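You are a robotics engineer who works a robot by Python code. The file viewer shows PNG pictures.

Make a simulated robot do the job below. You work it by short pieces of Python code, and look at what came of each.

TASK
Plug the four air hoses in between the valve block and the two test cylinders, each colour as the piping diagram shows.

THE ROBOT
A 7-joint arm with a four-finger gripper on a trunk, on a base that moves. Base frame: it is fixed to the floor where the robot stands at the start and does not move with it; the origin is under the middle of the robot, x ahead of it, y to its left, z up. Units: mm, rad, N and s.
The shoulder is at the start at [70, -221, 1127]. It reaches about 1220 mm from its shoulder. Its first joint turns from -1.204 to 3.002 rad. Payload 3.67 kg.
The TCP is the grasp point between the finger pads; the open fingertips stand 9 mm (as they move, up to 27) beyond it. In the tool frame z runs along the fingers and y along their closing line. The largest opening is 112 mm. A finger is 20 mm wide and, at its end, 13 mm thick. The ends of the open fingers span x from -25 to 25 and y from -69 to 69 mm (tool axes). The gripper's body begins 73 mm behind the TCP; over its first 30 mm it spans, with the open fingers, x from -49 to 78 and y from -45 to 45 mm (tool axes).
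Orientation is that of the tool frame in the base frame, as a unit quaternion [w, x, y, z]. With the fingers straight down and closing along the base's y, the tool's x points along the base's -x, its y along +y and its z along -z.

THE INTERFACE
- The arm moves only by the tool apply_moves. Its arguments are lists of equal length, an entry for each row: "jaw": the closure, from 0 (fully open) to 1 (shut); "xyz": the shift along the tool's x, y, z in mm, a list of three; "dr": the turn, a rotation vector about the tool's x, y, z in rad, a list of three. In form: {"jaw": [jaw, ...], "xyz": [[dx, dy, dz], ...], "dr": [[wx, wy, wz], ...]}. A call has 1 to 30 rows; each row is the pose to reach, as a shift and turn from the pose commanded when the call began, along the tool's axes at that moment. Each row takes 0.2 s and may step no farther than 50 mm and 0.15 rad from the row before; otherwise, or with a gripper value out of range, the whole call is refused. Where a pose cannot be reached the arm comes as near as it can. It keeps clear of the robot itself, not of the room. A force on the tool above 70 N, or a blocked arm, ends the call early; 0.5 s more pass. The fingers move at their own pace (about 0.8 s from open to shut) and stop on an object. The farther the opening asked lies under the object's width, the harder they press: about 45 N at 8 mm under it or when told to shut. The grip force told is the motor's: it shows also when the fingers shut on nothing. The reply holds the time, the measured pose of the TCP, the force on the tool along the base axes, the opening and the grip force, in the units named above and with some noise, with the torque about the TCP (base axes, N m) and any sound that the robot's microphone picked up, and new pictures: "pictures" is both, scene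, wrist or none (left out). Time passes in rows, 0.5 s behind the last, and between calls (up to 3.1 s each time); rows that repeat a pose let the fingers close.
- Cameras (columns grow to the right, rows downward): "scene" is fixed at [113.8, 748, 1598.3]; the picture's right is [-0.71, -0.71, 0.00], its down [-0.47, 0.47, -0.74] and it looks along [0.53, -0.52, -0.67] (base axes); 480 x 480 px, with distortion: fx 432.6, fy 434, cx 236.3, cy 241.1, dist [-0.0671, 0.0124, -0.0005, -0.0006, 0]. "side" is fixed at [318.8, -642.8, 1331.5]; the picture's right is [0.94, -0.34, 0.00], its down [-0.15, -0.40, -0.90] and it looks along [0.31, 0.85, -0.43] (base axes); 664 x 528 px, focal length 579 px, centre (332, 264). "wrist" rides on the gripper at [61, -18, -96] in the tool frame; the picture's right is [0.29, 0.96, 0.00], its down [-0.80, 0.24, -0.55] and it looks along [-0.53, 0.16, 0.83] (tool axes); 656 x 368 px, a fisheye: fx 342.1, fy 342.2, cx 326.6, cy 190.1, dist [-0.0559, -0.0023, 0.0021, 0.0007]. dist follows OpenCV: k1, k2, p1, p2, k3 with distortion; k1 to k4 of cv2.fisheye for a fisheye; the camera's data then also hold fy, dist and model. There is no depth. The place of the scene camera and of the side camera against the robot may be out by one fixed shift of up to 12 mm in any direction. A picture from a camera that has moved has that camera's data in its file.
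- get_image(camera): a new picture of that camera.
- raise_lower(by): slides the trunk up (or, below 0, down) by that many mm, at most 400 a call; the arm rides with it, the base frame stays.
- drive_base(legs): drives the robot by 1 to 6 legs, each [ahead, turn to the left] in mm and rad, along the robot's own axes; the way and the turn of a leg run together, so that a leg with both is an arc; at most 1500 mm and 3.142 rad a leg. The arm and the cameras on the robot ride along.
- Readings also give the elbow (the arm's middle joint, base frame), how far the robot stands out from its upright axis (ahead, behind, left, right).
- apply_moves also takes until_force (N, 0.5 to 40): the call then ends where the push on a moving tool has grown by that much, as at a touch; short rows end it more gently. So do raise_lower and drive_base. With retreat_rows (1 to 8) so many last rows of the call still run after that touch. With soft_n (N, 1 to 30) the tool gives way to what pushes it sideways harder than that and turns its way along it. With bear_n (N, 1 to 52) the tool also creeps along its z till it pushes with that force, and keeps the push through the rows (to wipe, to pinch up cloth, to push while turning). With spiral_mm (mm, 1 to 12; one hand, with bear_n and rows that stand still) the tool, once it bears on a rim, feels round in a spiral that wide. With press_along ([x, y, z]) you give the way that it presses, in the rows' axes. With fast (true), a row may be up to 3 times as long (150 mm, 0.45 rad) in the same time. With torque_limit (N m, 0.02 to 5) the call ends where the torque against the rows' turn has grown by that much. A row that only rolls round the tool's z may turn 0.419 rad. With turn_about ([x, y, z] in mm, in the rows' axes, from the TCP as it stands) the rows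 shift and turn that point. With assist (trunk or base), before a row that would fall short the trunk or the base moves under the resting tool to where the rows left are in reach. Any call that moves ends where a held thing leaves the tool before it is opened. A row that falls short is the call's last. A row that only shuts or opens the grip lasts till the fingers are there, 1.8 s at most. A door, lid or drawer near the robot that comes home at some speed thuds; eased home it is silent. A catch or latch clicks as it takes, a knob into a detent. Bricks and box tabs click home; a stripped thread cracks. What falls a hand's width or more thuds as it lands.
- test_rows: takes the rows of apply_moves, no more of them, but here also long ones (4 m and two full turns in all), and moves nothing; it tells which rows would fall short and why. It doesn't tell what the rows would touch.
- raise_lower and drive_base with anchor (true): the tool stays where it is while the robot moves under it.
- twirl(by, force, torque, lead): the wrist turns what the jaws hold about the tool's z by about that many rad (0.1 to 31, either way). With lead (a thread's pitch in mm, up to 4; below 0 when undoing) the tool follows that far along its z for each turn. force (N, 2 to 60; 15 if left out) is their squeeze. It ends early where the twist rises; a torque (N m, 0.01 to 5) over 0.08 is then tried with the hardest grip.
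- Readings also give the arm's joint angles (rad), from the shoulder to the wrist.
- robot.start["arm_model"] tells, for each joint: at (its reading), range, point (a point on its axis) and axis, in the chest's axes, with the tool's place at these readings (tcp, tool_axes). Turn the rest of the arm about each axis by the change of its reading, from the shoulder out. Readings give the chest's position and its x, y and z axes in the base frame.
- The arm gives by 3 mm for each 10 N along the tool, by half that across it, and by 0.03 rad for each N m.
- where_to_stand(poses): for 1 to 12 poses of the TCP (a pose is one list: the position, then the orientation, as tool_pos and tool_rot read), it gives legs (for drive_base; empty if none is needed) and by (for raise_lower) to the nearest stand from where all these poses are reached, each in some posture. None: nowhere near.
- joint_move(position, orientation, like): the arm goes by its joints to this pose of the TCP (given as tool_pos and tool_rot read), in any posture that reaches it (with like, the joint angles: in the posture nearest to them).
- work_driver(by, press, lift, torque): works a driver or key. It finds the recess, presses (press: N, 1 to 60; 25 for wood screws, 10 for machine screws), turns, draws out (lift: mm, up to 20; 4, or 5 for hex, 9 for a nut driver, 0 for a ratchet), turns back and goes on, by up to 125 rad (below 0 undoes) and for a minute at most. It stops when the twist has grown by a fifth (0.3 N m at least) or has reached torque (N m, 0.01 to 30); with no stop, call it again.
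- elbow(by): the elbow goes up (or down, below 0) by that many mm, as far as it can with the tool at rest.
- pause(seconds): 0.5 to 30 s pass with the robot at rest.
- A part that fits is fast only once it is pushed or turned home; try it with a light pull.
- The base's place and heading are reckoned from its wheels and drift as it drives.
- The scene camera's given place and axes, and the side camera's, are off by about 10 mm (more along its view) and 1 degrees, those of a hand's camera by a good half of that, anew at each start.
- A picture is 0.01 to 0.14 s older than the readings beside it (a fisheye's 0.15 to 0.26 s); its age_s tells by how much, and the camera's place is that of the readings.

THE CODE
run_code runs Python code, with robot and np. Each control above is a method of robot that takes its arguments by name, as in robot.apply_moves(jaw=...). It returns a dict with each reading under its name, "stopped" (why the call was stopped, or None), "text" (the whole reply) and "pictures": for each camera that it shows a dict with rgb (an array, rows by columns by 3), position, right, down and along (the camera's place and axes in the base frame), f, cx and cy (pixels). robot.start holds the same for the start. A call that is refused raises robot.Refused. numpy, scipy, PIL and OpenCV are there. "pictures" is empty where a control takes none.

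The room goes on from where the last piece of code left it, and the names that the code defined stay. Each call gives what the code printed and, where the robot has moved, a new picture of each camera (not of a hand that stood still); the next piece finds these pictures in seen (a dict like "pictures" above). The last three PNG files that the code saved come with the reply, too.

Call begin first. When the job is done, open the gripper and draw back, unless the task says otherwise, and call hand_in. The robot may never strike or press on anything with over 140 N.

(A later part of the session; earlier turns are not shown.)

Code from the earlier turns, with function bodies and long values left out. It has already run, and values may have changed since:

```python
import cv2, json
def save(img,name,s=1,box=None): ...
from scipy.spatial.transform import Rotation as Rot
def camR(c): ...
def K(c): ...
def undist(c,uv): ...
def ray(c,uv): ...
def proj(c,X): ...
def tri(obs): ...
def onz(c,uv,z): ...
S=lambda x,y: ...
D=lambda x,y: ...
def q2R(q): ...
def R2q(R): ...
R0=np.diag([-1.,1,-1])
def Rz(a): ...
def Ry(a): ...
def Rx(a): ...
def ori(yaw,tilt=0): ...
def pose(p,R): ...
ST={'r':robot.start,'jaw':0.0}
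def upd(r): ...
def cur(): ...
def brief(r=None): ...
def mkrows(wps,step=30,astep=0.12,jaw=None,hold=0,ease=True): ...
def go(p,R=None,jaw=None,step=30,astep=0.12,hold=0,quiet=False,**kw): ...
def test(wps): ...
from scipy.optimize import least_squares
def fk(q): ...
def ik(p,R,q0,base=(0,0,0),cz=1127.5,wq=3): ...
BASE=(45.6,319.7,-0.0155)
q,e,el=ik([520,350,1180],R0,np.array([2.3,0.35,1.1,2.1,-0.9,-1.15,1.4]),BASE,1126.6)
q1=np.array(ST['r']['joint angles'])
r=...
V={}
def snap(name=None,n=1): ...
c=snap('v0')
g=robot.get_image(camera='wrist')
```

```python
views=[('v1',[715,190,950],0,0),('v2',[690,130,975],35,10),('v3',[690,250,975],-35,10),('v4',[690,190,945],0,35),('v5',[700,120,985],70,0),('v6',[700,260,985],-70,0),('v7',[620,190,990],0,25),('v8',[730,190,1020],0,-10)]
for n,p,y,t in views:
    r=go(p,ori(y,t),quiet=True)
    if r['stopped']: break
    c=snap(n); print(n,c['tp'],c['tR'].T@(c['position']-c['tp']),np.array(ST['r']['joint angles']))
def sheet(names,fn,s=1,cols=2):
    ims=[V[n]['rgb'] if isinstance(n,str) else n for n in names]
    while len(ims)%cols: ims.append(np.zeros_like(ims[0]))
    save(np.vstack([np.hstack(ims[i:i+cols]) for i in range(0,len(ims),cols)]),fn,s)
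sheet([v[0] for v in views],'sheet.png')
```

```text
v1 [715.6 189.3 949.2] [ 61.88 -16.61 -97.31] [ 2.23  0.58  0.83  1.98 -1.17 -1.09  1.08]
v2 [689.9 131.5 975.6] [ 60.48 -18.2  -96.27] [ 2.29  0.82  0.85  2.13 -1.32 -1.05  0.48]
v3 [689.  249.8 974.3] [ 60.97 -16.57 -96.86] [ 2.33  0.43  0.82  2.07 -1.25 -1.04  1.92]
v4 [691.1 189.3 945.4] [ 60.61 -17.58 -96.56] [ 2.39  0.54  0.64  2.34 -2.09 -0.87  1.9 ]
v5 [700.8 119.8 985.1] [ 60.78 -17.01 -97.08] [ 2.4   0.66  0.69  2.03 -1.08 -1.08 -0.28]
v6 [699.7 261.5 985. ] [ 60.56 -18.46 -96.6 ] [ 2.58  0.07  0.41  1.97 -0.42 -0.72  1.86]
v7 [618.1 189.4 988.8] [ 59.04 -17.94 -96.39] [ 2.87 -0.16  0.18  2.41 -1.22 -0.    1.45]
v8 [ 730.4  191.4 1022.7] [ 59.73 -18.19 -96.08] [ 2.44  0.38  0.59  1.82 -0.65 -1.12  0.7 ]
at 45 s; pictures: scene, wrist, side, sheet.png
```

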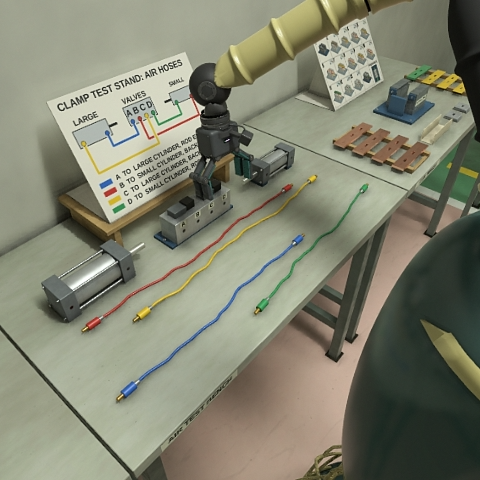

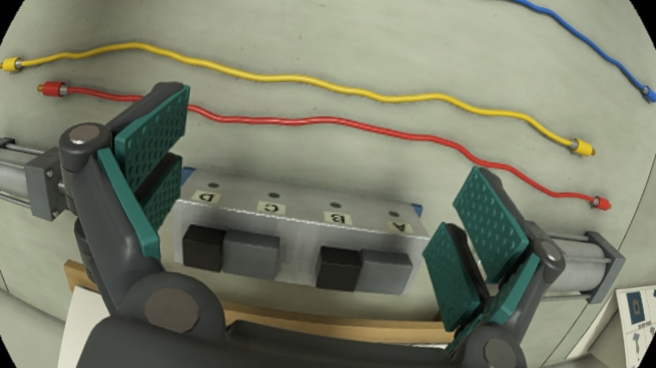

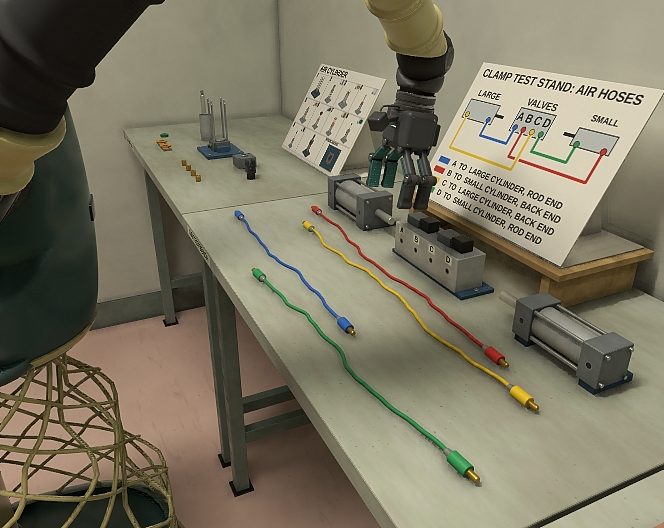

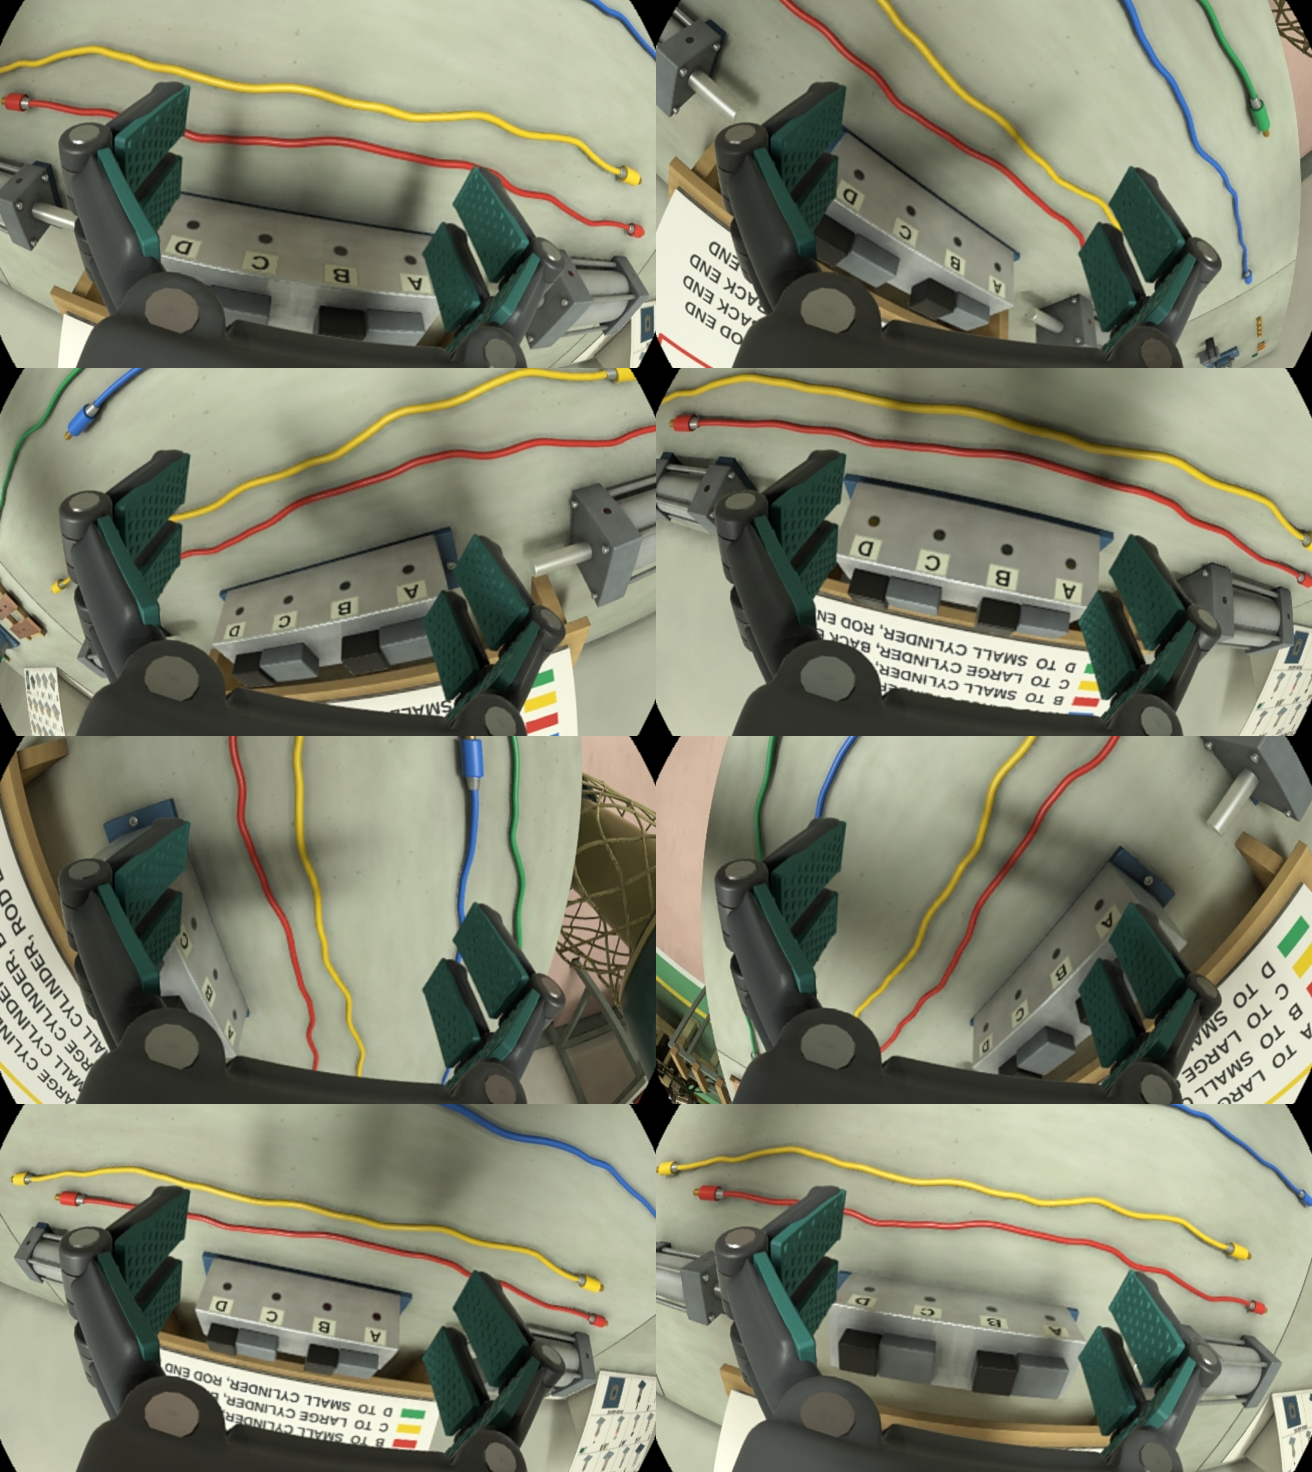

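```python
for i in range(3):
    c=robot.get_image(camera='wrist')['pictures']['wrist']; print(c['position'],c['along'].tolist())
def blob(img,uv,rad=9):
    g=img.astype(float).mean(2); u,v=uv
    for it in range(3):
        x0,y0=int(round(u))-rad,int(round(v))-rad
        w=g[y0:y0+2*rad+1,x0:x0+2*rad+1]
        w=cv2.resize(w,None,fx=4,fy=4,interpolation=cv2.INTER_CUBIC)
        cc=w[4*rad-8:4*rad+12,4*rad-8:4*rad+12]; lo=np.percentile(cc,15); bg=np.median(w)
        m=(w<(lo+bg)/2).astype(np.uint8); n,lab,st,ce=cv2.connectedComponentsWithStats(m)
        k=1+np.argmin(np.linalg.norm(ce[1:]-(4*rad+1.5),axis=1)+100*(st[1:,4]<40))
        u,v=x0+(ce[k][0]+.5)/4-.5,y0+(ce[k][1]+.5)/4-.5
    return np.array([u,v]),st[k,2:5]/[4,4,16]
raw={'v0':{'D':(207,234),'C':(268,246),'B':(330,256),'A':(389,264)},
'v1':{'D':(192,225),'C':(265,238),'B':(340,251),'A':(411,260)},
'v2':{'D':(203,174),'C':(254,211),'B':(302,242),'A':(343,265)},
'v3':{'D':(240,243),'C':(288,231),'B':(345,217),'A':(408,201)},
'v4':{'D':(217,153),'C':(283,167),'B':(350,181),'A':(414,195)},
'v5':{'C':(194,188),'B':(215,238)},
'v6':{'A':(443,168),'B':(400,217),'C':(360,255),'D':(328,282)},
'v7':{'D':(227,182),'C':(276,192),'B':(327,203),'A':(376,212)},
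'v8':{'D':(213,185),'C':(274,195),'B':(335,205),'A':(394,214)}}
OBS=[]
for n,d in raw.items():
    for k,uv in d.items():
        b,s=blob(V[n]['rgb'],uv); print(n,k,b,s)
        if np.linalg.norm(b-uv)<3: OBS.append((n,k,b))
for k in 'ABCD': print(k,*tri([(V[n],b) for n,kk,b in OBS if kk==k]))
```

```text
[ 688.3  172.6 1127.6] [0.3791, 0.1654, -0.9105]
[ 688.3  172.6 1127.6] [0.3791, 0.1654, -0.9105]
[ 688.3  172.6 1127.6] [0.3791, 0.1654, -0.9105]
v0 D [207.01 233.91] [10.5   7.25 59.19]
v0 C [267.6  245.63] [11.    7.5  65.81]
v0 B [330.01 256.  ] [11.    8.   66.94]
v0 A [389.48 264.12] [ 9.75  7.25 54.75]
v1 D [192.91 224.5 ] [12.75  8.5  86.06]
v1 C [265.07 238.4 ] [ 13.75   9.25 100.19]
v1 B [340.13 250.51] [ 13.75   9.5  100.38]
v1 A [409.97 259.63] [11.75  9.   79.38]
v2 D [202.7  174.35] [10.   10.25 74.69]
v2 C [254.38 210.33] [ 8.75  9.75 62.62]
v2 B [301.13 241.3 ] [ 7.5   9.25 49.94]
v2 A [341.18 266.58] [ 6.25  8.5  37.25]
v3 D [239.31 242.75] [ 7.5   8.   41.25]
v3 C [287.77 231.34] [ 9.    8.25 54.5 ]
v3 B [344.76 217.4 ] [10.5   8.75 67.75]
v3 A [407.84 200.98] [11.75  9.   78.88]
v4 D [217.7  152.81] [11.5  10.5  95.56]
v4 C [283.01 166.6 ] [ 12.    10.75 103.75]
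v4 B [350.62 181.25] [ 11.5   11.   101.69]
v4 A [414.44 195.55] [10.5 11.  89.5]
v5 C [193.34 186.98] [ 5.5  12.25 49.12]
v5 B [214.93 237.85] [ 4.25 10.25 33.62]
v6 A [442.75 168.61] [ 8.5  11.25 62.25]
v6 B [399.86 217.27] [ 7.25 10.5  49.38]
v6 C [361.64 258.2 ] [ 6.    9.5  36.94]
v6 D [327.62 270.84] [19.   19.   82.81]
v7 D [226.88 182.07] [ 8.25  7.25 47.81]
v7 C [276.  192.2] [ 8.75  7.5  51.19]
v7 B [326.68 202.45] [ 8.25  7.5  50.25]
v7 A [376.32 212.3 ] [ 8.    7.25 47.  ]
v8 D [213.13 184.92] [10.25  4.5  35.  ]
v8 C [273.51 194.84] [10.75  4.5  37.94]
v8 B [335.22 204.8 ] [10.25  5.   37.12]
v8 A [393.55 213.72] [ 9.5   5.25 34.44]
A [790.05 271.76 891.71] [1.4, 0.6, 0.4, 1.0, 0.9, 1.9, 0.5, 2.4]
B [794.2  223.99 891.63] [1.1, 0.3, 0.4, 1.2, 1.1, 1.5, 1.7, 0.6, 2.6]
C [799.38 176.58 890.93] [1.3, 0.5, 0.1, 0.7, 1.3, 1.9, 1.0, 2.0]
D [804.33 128.97 890.67] [1.5, 1.0, 0.3, 0.5, 1.3, 1.2, 1.6]
at 45 s; pictures: none, as the robot has not moved
```

```python
CAL=np.zeros(7)
def fix(c,cal=None):
    cal=CAL if cal is None else cal
    R=camR(c); u,s,vt=np.linalg.svd(R); R=u@vt
    d=dict(c); d['position']=c['position']+R@cal[:3]; Rn=R@Rot.from_rotvec(cal[3:6]).as_matrix()
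    d['right'],d['down'],d['along']=Rn.T; d['f']=c['f']*(1+cal[6]); d['fy']=c['fy']*(1+cal[6]); return d
def bundle(OBS,wf=1/0.003):
    keys=sorted({k for n,k,b in OBS}); X0=np.array([tri([(V[n],b) for n,kk,b in OBS if kk==k])[0] for k in keys])
    def f(x):
        X=dict(zip(keys,x[7:].reshape(-1,3))); cams={n:fix(V[n],x[:7]) for n in {o[0] for o in OBS}}
        return np.r_[np.concatenate([(proj(cams[n],X[k])[0]-b)/0.5 for n,k,b in OBS]),x[:3]/5,x[3:6]/0.01,x[6]*wf]
    s=least_squares(f,np.r_[np.zeros(7),X0.ravel()],loss='soft_l1',x_scale='jac')
    cov=np.linalg.inv(s.jac.T@s.jac); sd_=np.sqrt(np.diag(cov))
    print('cal',s.x[:3],np.degrees(s.x[3:6]),s.x[6],'sd',sd_[:3],np.degrees(sd_[3:6]))
    res=s.fun[:2*len(OBS)].reshape(-1,2)*0.5; print('rms',np.sqrt((res**2).mean()))
    for o,r_ in zip(OBS,res):
        if np.linalg.norm(r_)>1.2: print('  big',o[0],o[1],r_)
    X=dict(zip(keys,s.x[7:].reshape(-1,3)))
    for i,k in enumerate(keys): print(k,X[k],sd_[7+3*i:10+3*i])
    return s.x[:7],X
CAL,X=bundle(OBS)
views=[('l0',[690,440,990],0,0),('l1',[700,440,945],5,0),('l2',[690,510,960],5,15),('l3',[690,570,945],5,0),('l4',[700,520,985],55,0),('l5',[690,520,985],-45,0)]
for n,p,y,t in views:
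    r=go(p,ori(y,t),quiet=True)
    if r['stopped']: break
    c=snap(n); print(n,c['tp'],np.array(ST['r']['joint angles']))
sheet([v[0] for v in views],'sheet.png')
```

```text
cal [ -1.29  -1.33 -11.82] [ 0.02  0.51 -0.67] -0.000831075624191877 sd [1.02 0.81 1.38] [0.16 0.21 0.19]
rms 0.44023684146082637
  big v8 A [-1.24 -0.51]
A [790.64 276.62 889.57] [0.48 0.59 0.78]
B [796.19 226.27 889.44] [0.45 0.42 0.7 ]
C [801.64 176.01 889.3 ] [0.45 0.38 0.67]
D [806.25 125.98 889.92] [0.62 0.5  0.7 ]
l0 [689.9 438.3 987.6] [ 2.42 -0.01  0.75  1.81 -0.63 -0.87  1.04]
l1 [702.  439.2 945.3] [ 2.35 -0.03  0.72  1.8  -0.68 -0.81  0.97]
l2 [689.7 511.2 959.4] [ 2.51 -0.22  0.71  1.85 -0.78 -0.58  1.21]
l3 [688.9 570.6 946.1] [ 2.31 -0.2   0.83  1.61 -0.62 -0.89  1.06]
l4 [701.9 520.9 983.3] [ 2.23 -0.01  0.96  1.66 -0.85 -1.04  0.28]
l5 [689.4 518.6 986. ] [ 2.48 -0.23  0.68  1.69 -0.34 -0.83  1.68]
at 58 s; pictures: scene, wrist, side, sheet.png
```

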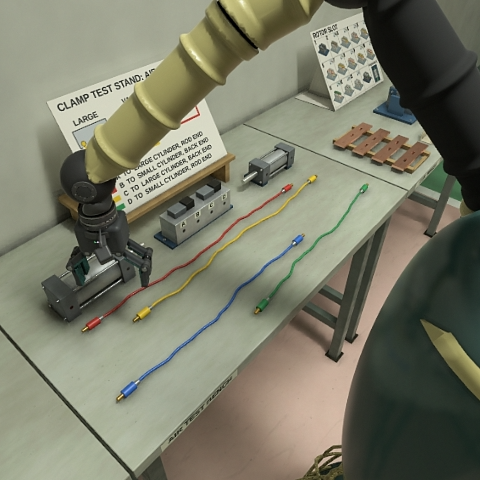

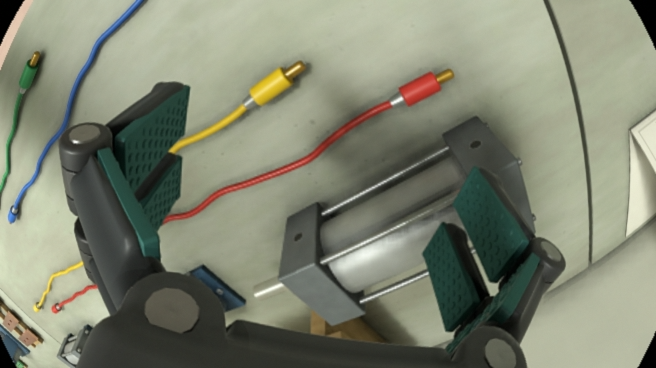

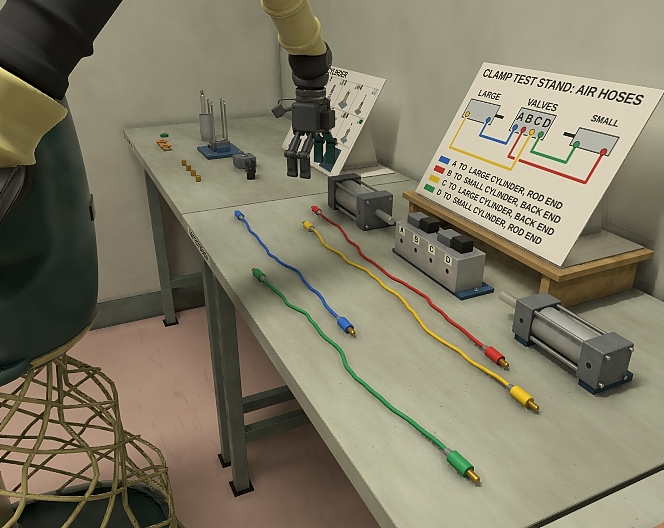

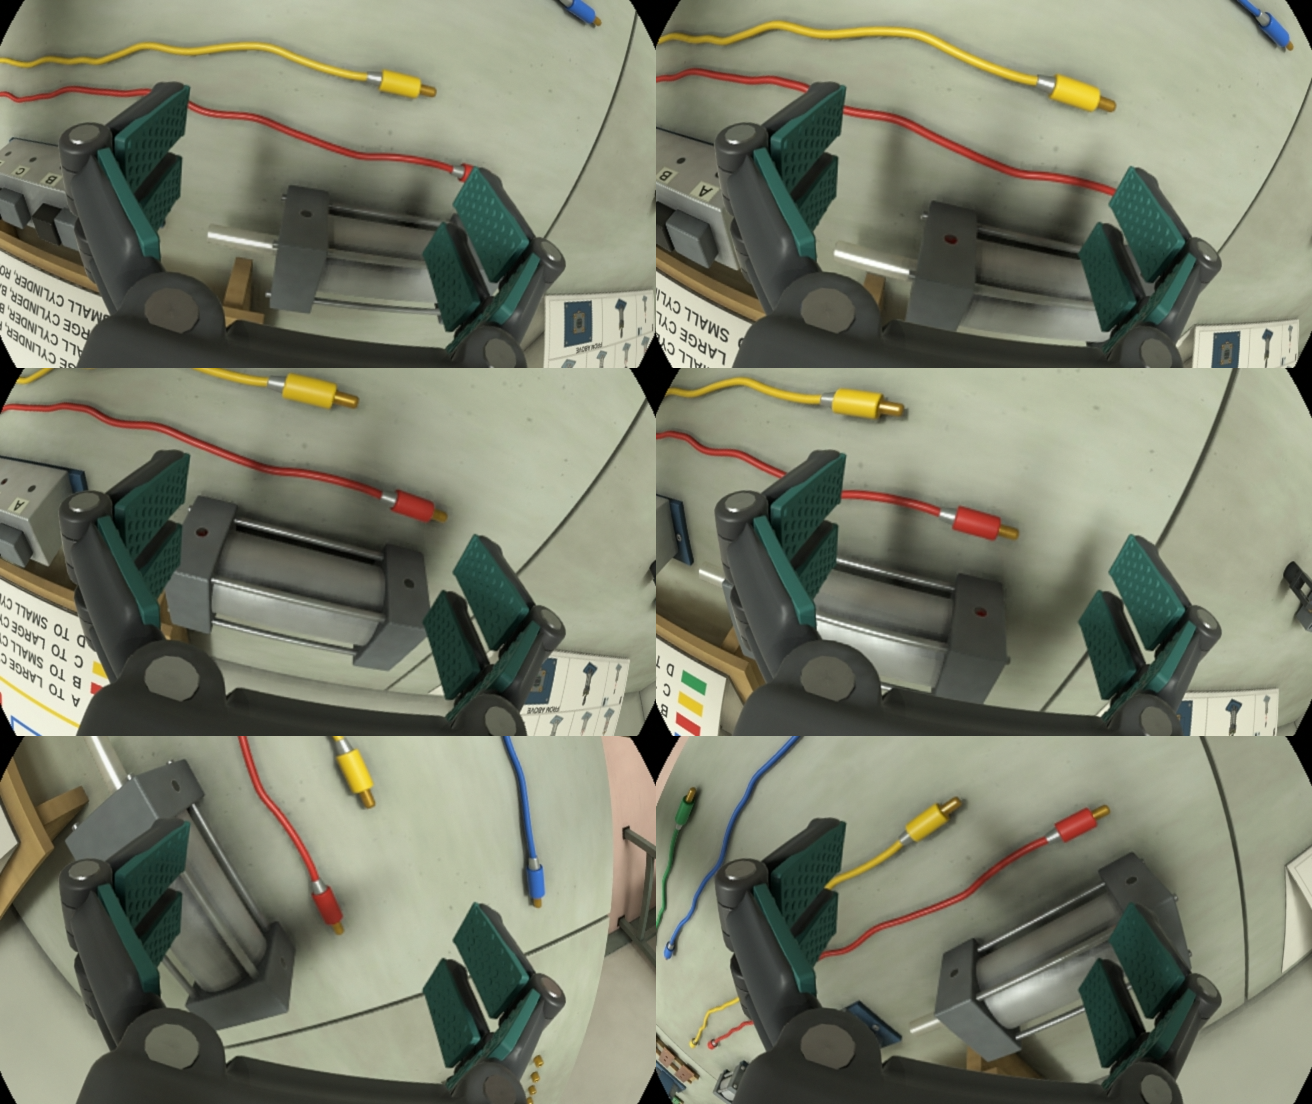

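```python
go([680,190,1010],ori(0),quiet=True)
views=[('s0',[720,-50,990],5,0),('s1',[735,-55,945],5,0),('s2',[730,-115,945],5,20),('s3',[745,-175,945],5,0),('s4',[730,-140,980],50,0),('s5',[730,-100,980],-55,0)]
for n,p,y,t in views:
    r=go(p,ori(y,t),quiet=True)
    if r['stopped']: break
    c=snap(n); print(n,c['tp'],np.array(ST['r']['joint angles']))
sheet([v[0] for v in views],'sheet.png')
```

```text
s0 [720.6 -50.3 990.4] [ 2.6   0.7   0.3   1.93 -0.95 -1.    0.45]
s1 [734.8 -55.5 945.6] [ 2.52  0.7   0.3   1.9  -0.98 -0.94  0.45]
s2 [ 730.5 -112.8  944.9] [ 2.69  0.81  0.09  2.05 -1.31 -0.6   0.6 ]
s3 [ 744.5 -177.3  944.7] [ 2.55  0.82  0.2   1.77 -0.98 -1.01  0.24]
s4 [ 729.5 -140.2  981.5] [ 2.58  0.9   0.33  1.84 -1.07 -1.13 -0.42]
s5 [731.2 -99.4 980.4] [ 2.63  0.56  0.07  1.87 -0.72 -0.86  1.23]
at 75 s; pictures: scene, wrist, side, sheet.png
```

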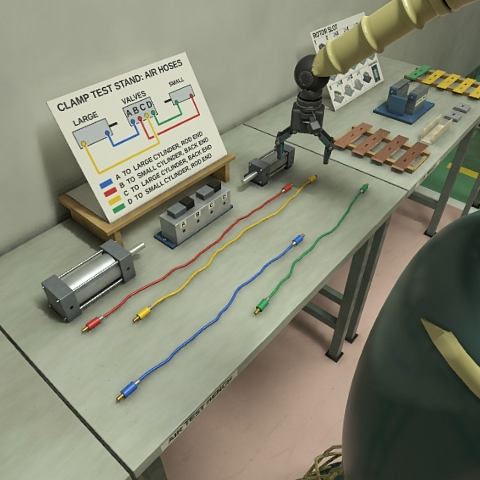

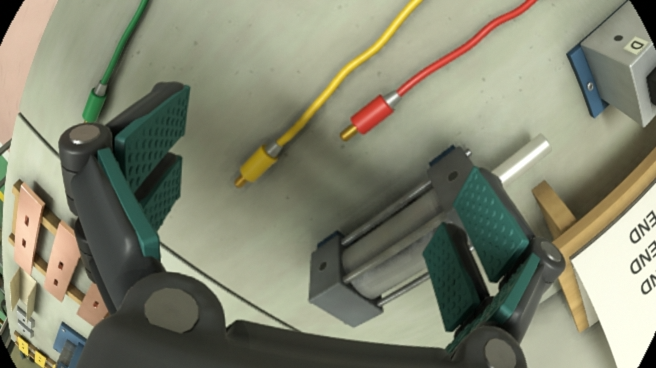

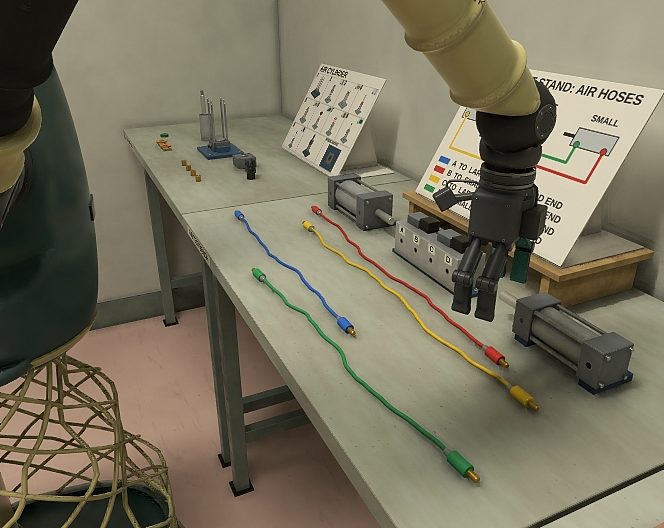

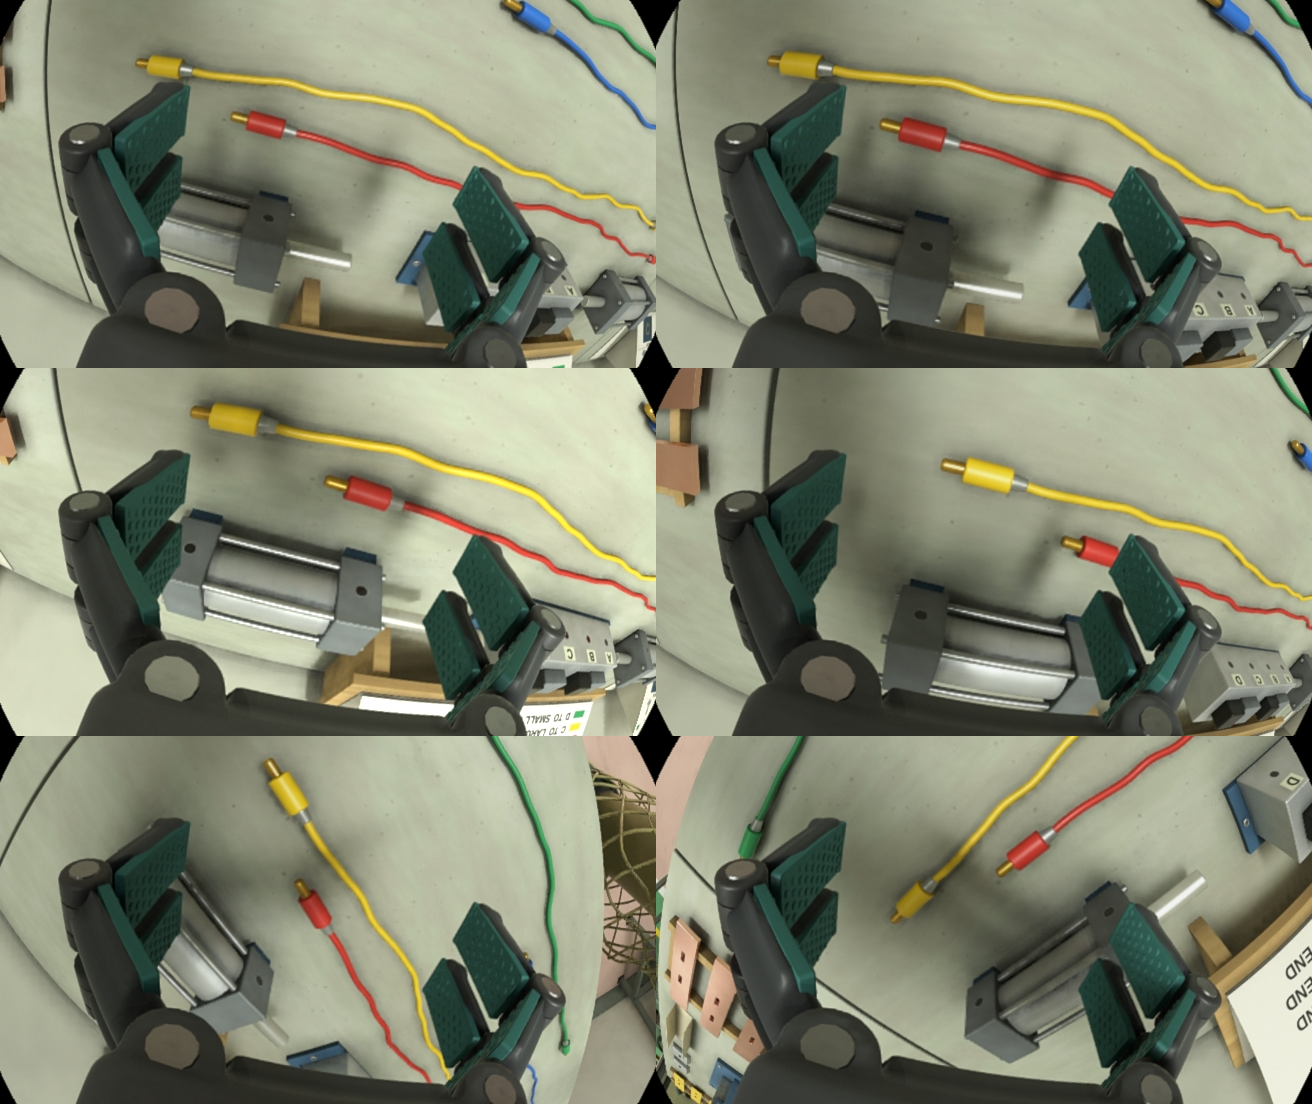

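```python
raw2={'l0':{'Lr':(306,213)},'l1':{'Lr':(295,239)},'l2':{'Lr':(202,164),'Lb':(408,215)},'l3':{'Lb':(324,243)},'l4':{'Lr':(176,50),'Lb':(279,226)},'l5':{'Lr':(298,237),'Lb':(476,144)},
's0':{'Sr':(268,217)},'s1':{'Sr':(270,246)},'s2':{'Sb':(190,180),'Sr':(361,223)},'s3':{'Sb':(264,246)},'s4':{'Sr':(261,245)},'s5':{'Sb':(323,266),'Sr':(453,175)}}
O2=[]
for n,d in raw2.items():
    for k,uv in d.items():
        b,s=blob(V[n]['rgb'],uv,8); print(n,k,b,s)
        if np.linalg.norm(b-uv)<2.5: O2.append((n,k,b))
def cmask(img,col):
    h=cv2.cvtColor(img,cv2.COLOR_RGB2HSV); H,Sx,Vv=[h[...,i].astype(int) for i in range(3)]
    if col=='r': return ((H<8)|(H>170))&(Sx>120)&(Vv>50)
    if col=='y': return (H>=22)&(H<33)&(Sx>130)&(Vv>110)
    if col=='b': return (H>100)&(H<120)&(Sx>130)&(Vv>70)
    if col=='g': return (H>58)&(H<77)&(Sx>110)&(Vv>50)
def cblob(img,uv,col,rad=35):
    u,v=uv; x0,y0=max(0,int(u)-rad),max(0,int(v)-rad); w=cv2.resize(img[y0:int(v)+rad,x0:int(u)+rad],None,fx=4,fy=4,interpolation=cv2.INTER_CUBIC)
    m=cv2.morphologyEx(cmask(w,col).astype(np.uint8),cv2.MORPH_CLOSE,np.ones((5,5),np.uint8))
    m=cv2.morphologyEx(m,cv2.MORPH_OPEN,np.ones((9,9),np.uint8))
    n,lab,st,ce=cv2.connectedComponentsWithStats(m); ce=(ce+.5)/4-.5+[x0,y0]
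    k=1+np.argmin(np.linalg.norm(ce[1:]-uv,axis=1)+100*(st[1:,4]<300)); return ce[k],st[k,4]/16
raw3={'l2':{'rL':(413,138)},'l3':{'rL':(320,155)},'l4':{'rL':(327,171)},'l5':{'rL':(420,88)},
's0':{'rR':(265,124)},'s1':{'rR':(266,134)},'s2':{'rR':(368,126)},'s4':{'rR':(314,172)},'s5':{'rR':(371,115)}}
O3=[]
for n,d in raw3.items():
    for k,uv in d.items():
        b,s=cblob(V[n]['rgb'],uv,k[0]); print(n,k,b,s); O3.append((n,k,b))
OBS1=[o for o in OBS if o[0]!='v8']
CAL,X=bundle(OBS1+O2+O3)
```

```text
l0 Lr [305.95 213.41] [10.5   6.5  51.25]
l1 Lr [294.42 238.97] [12.    8.5  78.19]
l2 Lr [201.48 163.92] [11.5   8.   70.56]
l2 Lb [408.57 214.98] [ 9.5   8.75 62.31]
l3 Lb [325.02 244.23] [10.75  7.75 54.12]
l4 Lr [175.3   49.31] [ 7.5  10.25 48.31]
l4 Lb [282.36 225.12] [ 4.    7.5  17.75]
l5 Lr [297.66 236.56] [ 7.5   7.75 36.  ]
l5 Lb [475.03 144.02] [10.    7.25 49.75]
s0 Sr [268.  217.6] [ 9.75  6.5  49.62]
s1 Sr [270.26 245.8 ] [12.25  8.5  81.44]
s2 Sb [189.55 179.84] [11.    9.5  81.56]
s2 Sr [360.95 222.54] [10.5  9.  75.5]
s3 Sb [264.31 246.62] [12.25  9.25 84.19]
s4 Sr [258.97 244.14] [ 5.75  9.25 35.94]
s5 Sb [322.56 265.61] [ 6.75  8.   34.88]
s5 Sr [452.45 175.55] [ 9.25  9.25 56.94]
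l2 rL [413.1  138.39] 860.4375
l3 rL [320.4  155.01] 1088.6875
l4 rL [327.65 170.43] 654.1875
l5 rL [419.58  88.54] 808.75
s0 rR [265.4  124.36] 747.125
s1 rR [265.96 133.97] 1119.875
s2 rR [368.33 125.33] 1074.125
s4 rR [315.8  174.33] 677.6875
s5 rR [371.09 114.56] 856.75
cal [  1.48  -0.78 -10.42] [-0.02 -0.04 -0.45] -0.0009340299615290668 sd [0.95 0.67 1.08] [0.13 0.2  0.13]
rms 0.5797296020732059
  big l2 Lr [1.75 0.69]
  big l3 Lb [ 0.09 -1.2 ]
  big l5 Lb [0.07 1.52]
  big s1 Sr [1.19 0.28]
  big s2 Sb [-0.71 -1.57]
  big l4 rL [-0.13 -1.38]
  big s1 rR [1.3 0.3]
A [790.61 275.98 890.57] [0.46 0.51 0.75]
B [795.81 226.14 890.45] [0.45 0.4  0.67]
C [801.13 176.42 890.14] [0.46 0.31 0.65]
D [805.52 126.63 890.7 ] [0.61 0.36 0.65]
Lb [764.36 600.63 886.53] [1.09 0.63 1.36]
Lr [775.18 449.56 890.83] [0.59 0.36 0.98]
Sb [ 834.86 -182.87  890.87] [0.81 0.49 1.11]
Sr [821.74 -57.88 891.81] [0.63 0.46 1.  ]
rL [719.32 579.77 858.6 ] [0.47 0.6  1.5 ]
rR [762.18 -83.08 862.2 ] [0.34 0.35 0.95]
at 75 s; pictures: none, as the robot has not moved
```

```python
PORT={k:X[k].copy() for k in ('A','B','C','D','Lr','Lb','Sr','Sb')}
go([660,-100,960],ori(5),quiet=True)
def jaw(j,n=5,quiet=False):
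    ST['jaw']=j
    r=upd(robot.apply_moves(jaw=[float(j)]*n,xyz=[[0,0,0]]*n,dr=[[0,0,0]]*n))
    if not quiet: brief()
    return r
sims=[]
for i,j in enumerate((0.5,0.7,0.85,1.0)):
    jaw(j); snap('j%d'%i); s=robot.get_image(camera='side')['pictures']['side']; u,v=proj(s,cur()[0])[0].astype(int); sims.append(s['rgb'][v-90:v+50,u-60:u+60])
sheet(['j0','j1','j2','j3'],'sheet.png'); save(np.hstack(sims),'s.png',3)
```

```text
t 79.7 p [ 657.7 -100.4  959.4] yaw/tilt/roll [ 5.04 -0.12 -0.11] F [ 0.   0.1 -0.9] T [0.01 0.   0.04] w 56.0 ff 0.1 stop None
    ['mean force: [0.19, -0.15, 0.04]', "joints allow a turn about the tool's z of: [4.014, -3.491]"]
t 81.6 p [ 658.  -100.2  959.5] yaw/tilt/roll [ 5.04 -0.12 -0.11] F [ 0.1 -0.4  0.3] T [-0.02  0.    0.01] w 34.0 ff 0.1 stop None
    ['mean force: [0.02, -0.2, 0.15]', "joints allow a turn about the tool's z of: [4.014, -3.491]"]
t 83.5 p [ 657.5 -100.1  959.1] yaw/tilt/roll [ 5.04 -0.12 -0.11] F [-0.6 -0.4 -0.2] T [0.02 0.02 0.03] w 16.6 ff 0.1 stop None
    ['mean force: [0.1, 0.05, -0.04]', "joints allow a turn about the tool's z of: [4.014, -3.491]"]
t 85.4 p [ 657.7 -100.7  959.6] yaw/tilt/roll [ 5.04 -0.23 -0.1 ] F [-0.5 -0.2 -0.3] T [-0.01 -0.04  0.04] w 0.0 ff 36.8 stop None
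    ['mean force: [-0.15, 0.07, 0.03]', "joints allow a turn about the tool's z of: [4.014, -3.491]"]
at 86 s; pictures: scene, wrist, side, sheet.png, s.png
```

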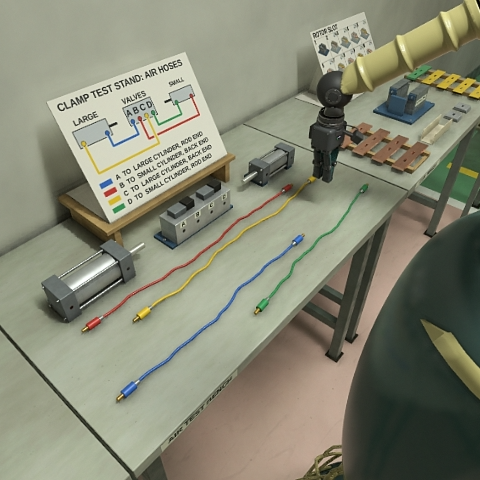

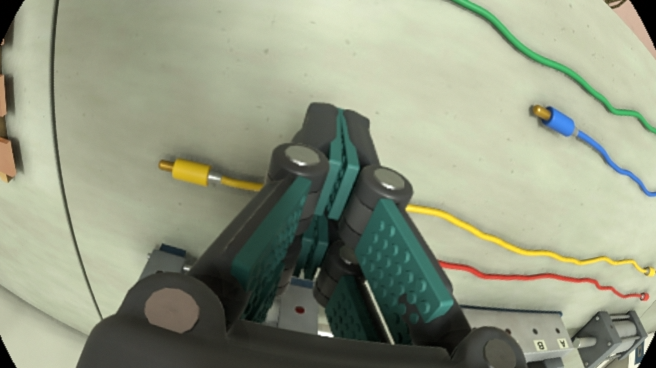

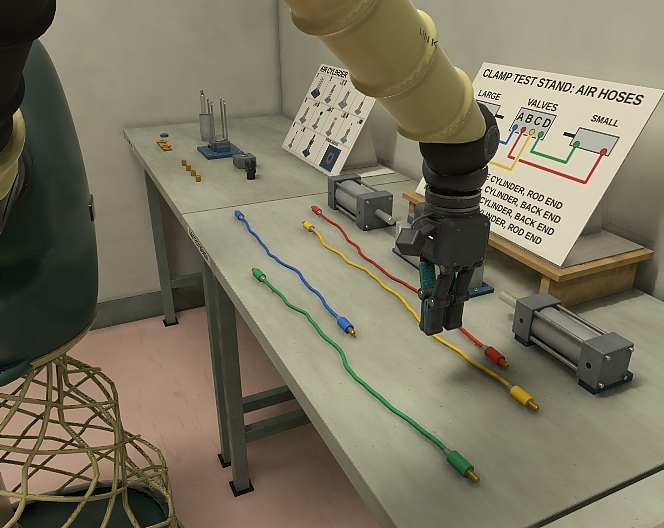

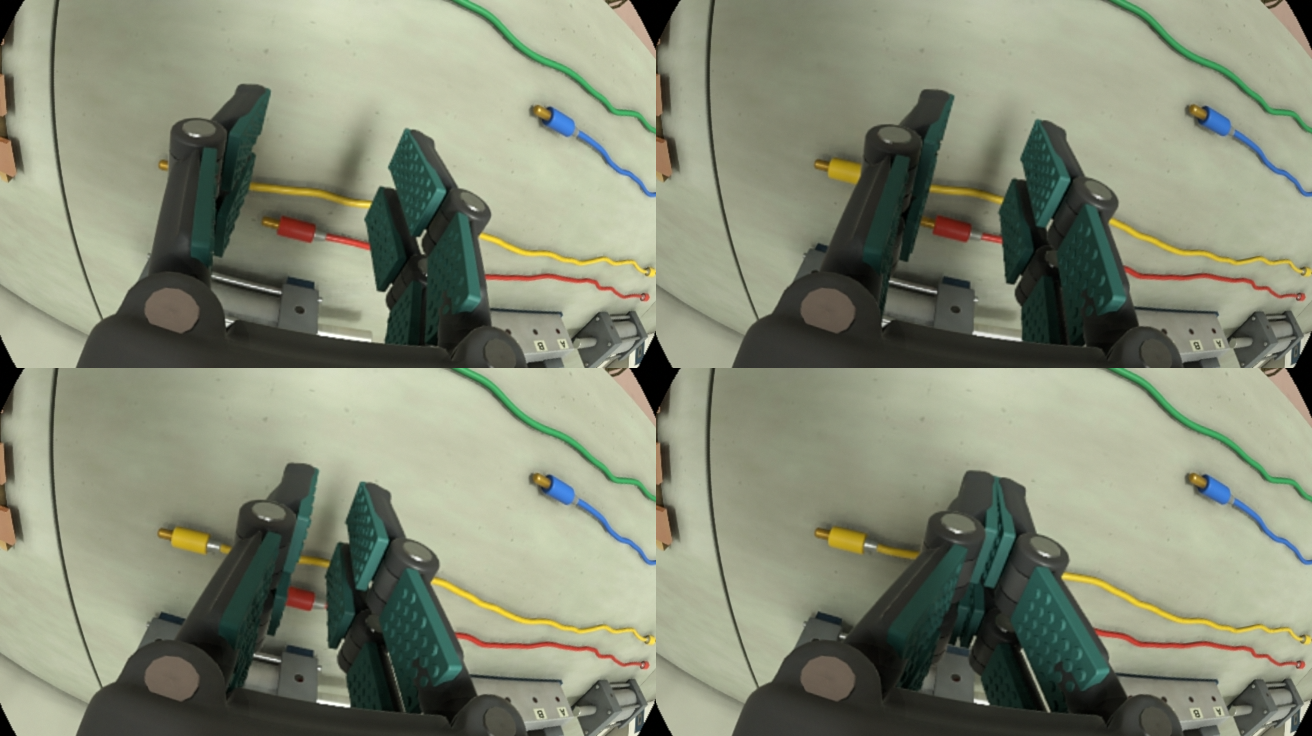

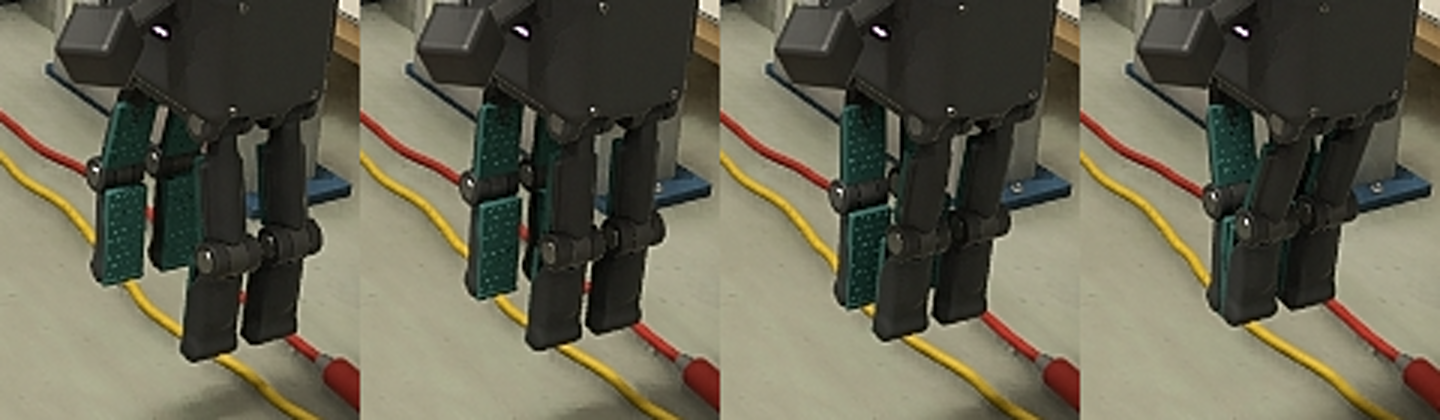

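```python
def orth(R): u,s,vt=np.linalg.svd(R); return u@vt
TC=np.mean([c['tR'].T@(c['position']-c['tp']) for c in V.values()],0); RC=orth(np.mean([c['tR'].T@camR(c) for c in V.values()],0))
print(TC,np.round(RC,4).tolist())
def tool_of(c):
    R=orth(camR(c))@RC.T; return c['position']-R@TC,R
def toolcam():
    c=dict(V['v0']); c['position']=TC.copy(); c['right'],c['down'],c['along']=RC.T; return fix(c)
tc=toolcam(); print('true cam in tool',tc['position'])
def draw(img,c,pts,s,box,col=(255,0,255),line=True):
    uv=(proj(c,pts)-box[:2]+.5)*s-.5
    if line: cv2.polylines(img,[np.round(uv*16).astype(np.int32)],False,col,1,cv2.LINE_AA,4)
    else:
        for p in uv: cv2.circle(img,tuple(np.round(p*16).astype(int)),32,col,-1,cv2.LINE_AA,4)
def crop(img,box,s): return cv2.resize(img[box[1]:box[3],box[0]:box[2]],None,fx=s,fy=s,interpolation=cv2.INTER_CUBIC)
box=np.array([230,70,450,300]); ims=[]
for n in ('j1','j2'):
    im=crop(V[n]['rgb'],box,4); w=V[n]['w']
    for sy in (-1,1):
        for xa,xb in ((-25,-5),(5,25)):
            y=sy*w/2; draw(im,tc,[[xa,y,26],[xb,y,26],[xb,y,-10],[xa,y,-10],[xa,y,26]],4,box)
    ims.append(im)
save(np.hstack(ims),'pads.png')
save(np.hstack([crop(V['l3']['rgb'],[270,120,380,190],7),crop(V['s1']['rgb'],[210,100,320,170],7)]),'plug.png')
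```

```text
[ 60.51 -18.22 -96.63] [[0.2879, -0.7974, -0.5304], [0.9577, 0.24, 0.159], [0.0005, -0.5537, 0.8327]]
true cam in tool [  67.08  -18.65 -104.87]
at 86 s; pictures: pads.png, plug.png
```

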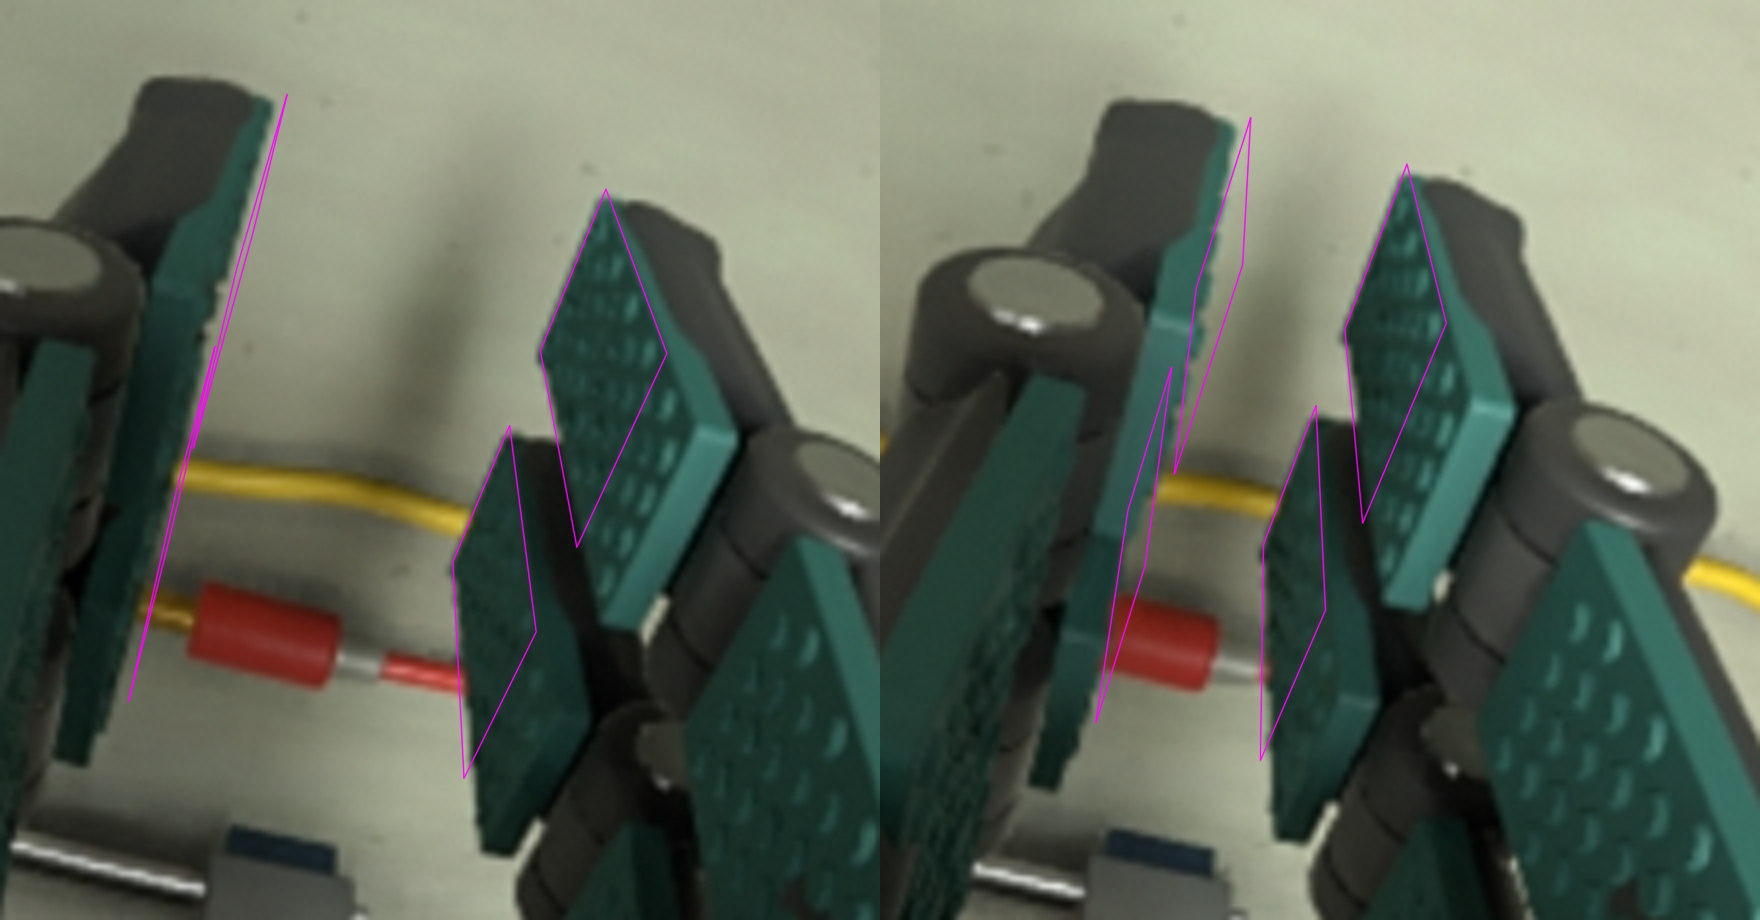

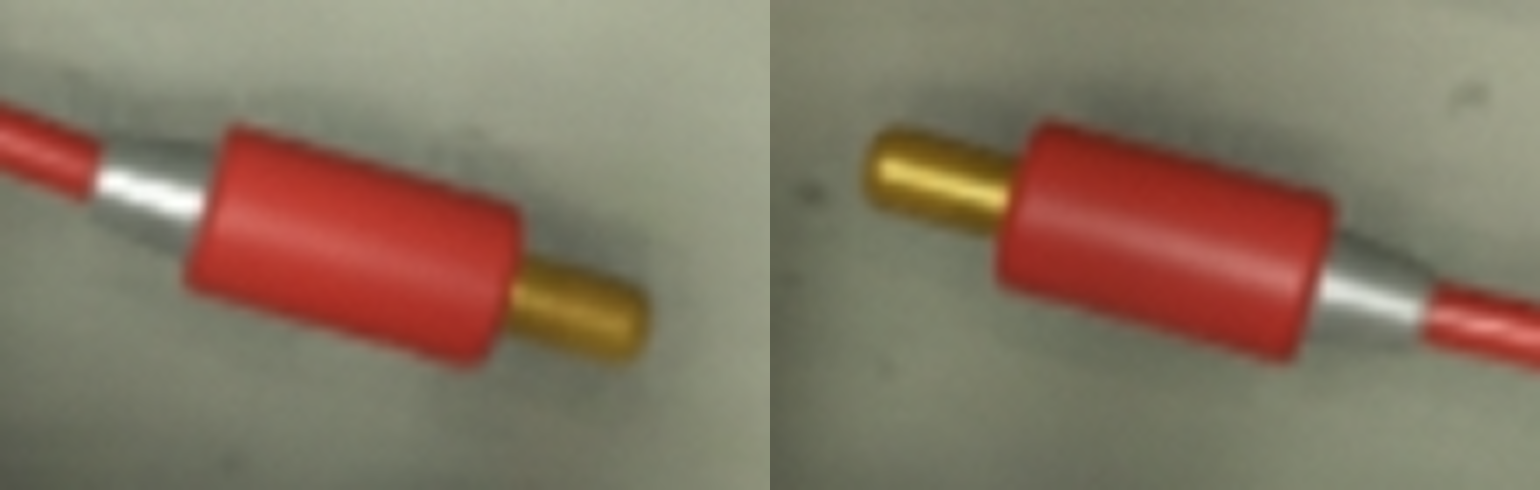

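```python
def cp(n,box,s,xy,z): return onz(fix(V[n]),((xy[0]+.5)/s-.5+box[0],(xy[1]+.5)/s-.5+box[1]),z)
def dist(a,b): return round(float(np.linalg.norm(a-b)),1)
for n,box,z,pp in (('l3',(270,120),860,dict(rear=(205,206),front=(502,290),tip=(650,328),fer=(97,175),e1=(376,165),e2=(332,331),n1=(585,270),n2=(565,352))),
                   ('s1',(210,100),861,dict(rear=(548,280),front=(248,200),tip=(93,162),fer=(660,306),e1=(415,157),e2=(372,326),n1=(190,140),n2=(170,220)))):
    Q={k:cp(n,box,7,v,z) for k,v in pp.items()}
    c=fix(V[n]); rng=np.linalg.norm((Q['rear']+Q['front'])/2-c['position'])
    ang=lambda a,b: np.arccos(np.dot(a-c['position'],b-c['position'])/np.linalg.norm(a-c['position'])/np.linalg.norm(b-c['position']))
    print(n,'sleeve',dist(Q['rear'],Q['front']),'nip',dist(Q['tip'],Q['front']),'fer',dist(Q['fer'],Q['rear']),'dia',ang(Q['e1'],Q['e2'])*rng,'nd',ang(Q['n1'],Q['n2'])*rng,Q['tip'],Q['fer'])
jaw(0.85)
go([660,-100,900],ori(5),quiet=True)
r=go([660,-100,865],ori(5),step=2,until_force=3)
c=snap(); print(tool_of(c)[0]); brief()
go([660,-100,960],ori(5))
```

```text
l3 sleeve 28.0 nip 14.2 fer 10.1 dia 15.452960007822508 nd 7.5930660422767255 [716.51 607.05 860.  ] [720.7  554.94 860.  ]
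s1 sleeve 27.7 nip 14.7 fer 10.2 dia 15.395895639515512 nd 7.242524852481796 [ 765.06 -112.19  861.  ] [760.29 -59.81 861.  ]
t 87.3 p [659.1 -98.3 959.4] yaw/tilt/roll [ 5.04 -0.23 -0.1 ] F [0.3 0.3 0.8] T [ 0.01  0.   -0.02] w 16.9 ff 0.0 stop None
    ['mean force: [0.03, -0.16, -0.04]', "joints allow a turn about the tool's z of: [4.014, -3.491]"]
t 91.5 p [ 659.9 -101.   876.9] yaw/tilt/roll [ 4.93 -0.1   0.23] F [0.1 0.4 1.5] T [-0.07 -0.04 -0.01] w 16.9 ff 0.1 stop stopped in row 14: the force on the tool changed by as much as was asked; the commanded pose now lies on the row's line, as far along as the tool got
    ["joints allow a turn about the tool's z of: [4.363, -3.491]", "stopped in row 14: the force on the tool changed by as much as was asked; the commanded pose now lies on the row's line, as far along as the tool got"]
[ 660.9  -102.34  878.16]
t 92.0 p [ 659.9 -101.   877. ] yaw/tilt/roll [ 4.93 -0.1   0.23] F [1.  1.4 1.2] T [ 0.05 -0.02  0.  ] w 16.9 ff 0.1 stop None
    ['mean force: [-0.43, 0.66, 1.06]']
t 93.1 p [661.1 -99.4 960.2] yaw/tilt/roll [ 4.93 -0.22  0.24] F [-0.3  0.4 -0.3] T [0.01 0.01 0.01] w 16.9 ff 0.0 stop None
    ["joints allow a turn about the tool's z of: [4.014, -3.491]"]
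at 93 s; pictures: scene, wrist, side
```

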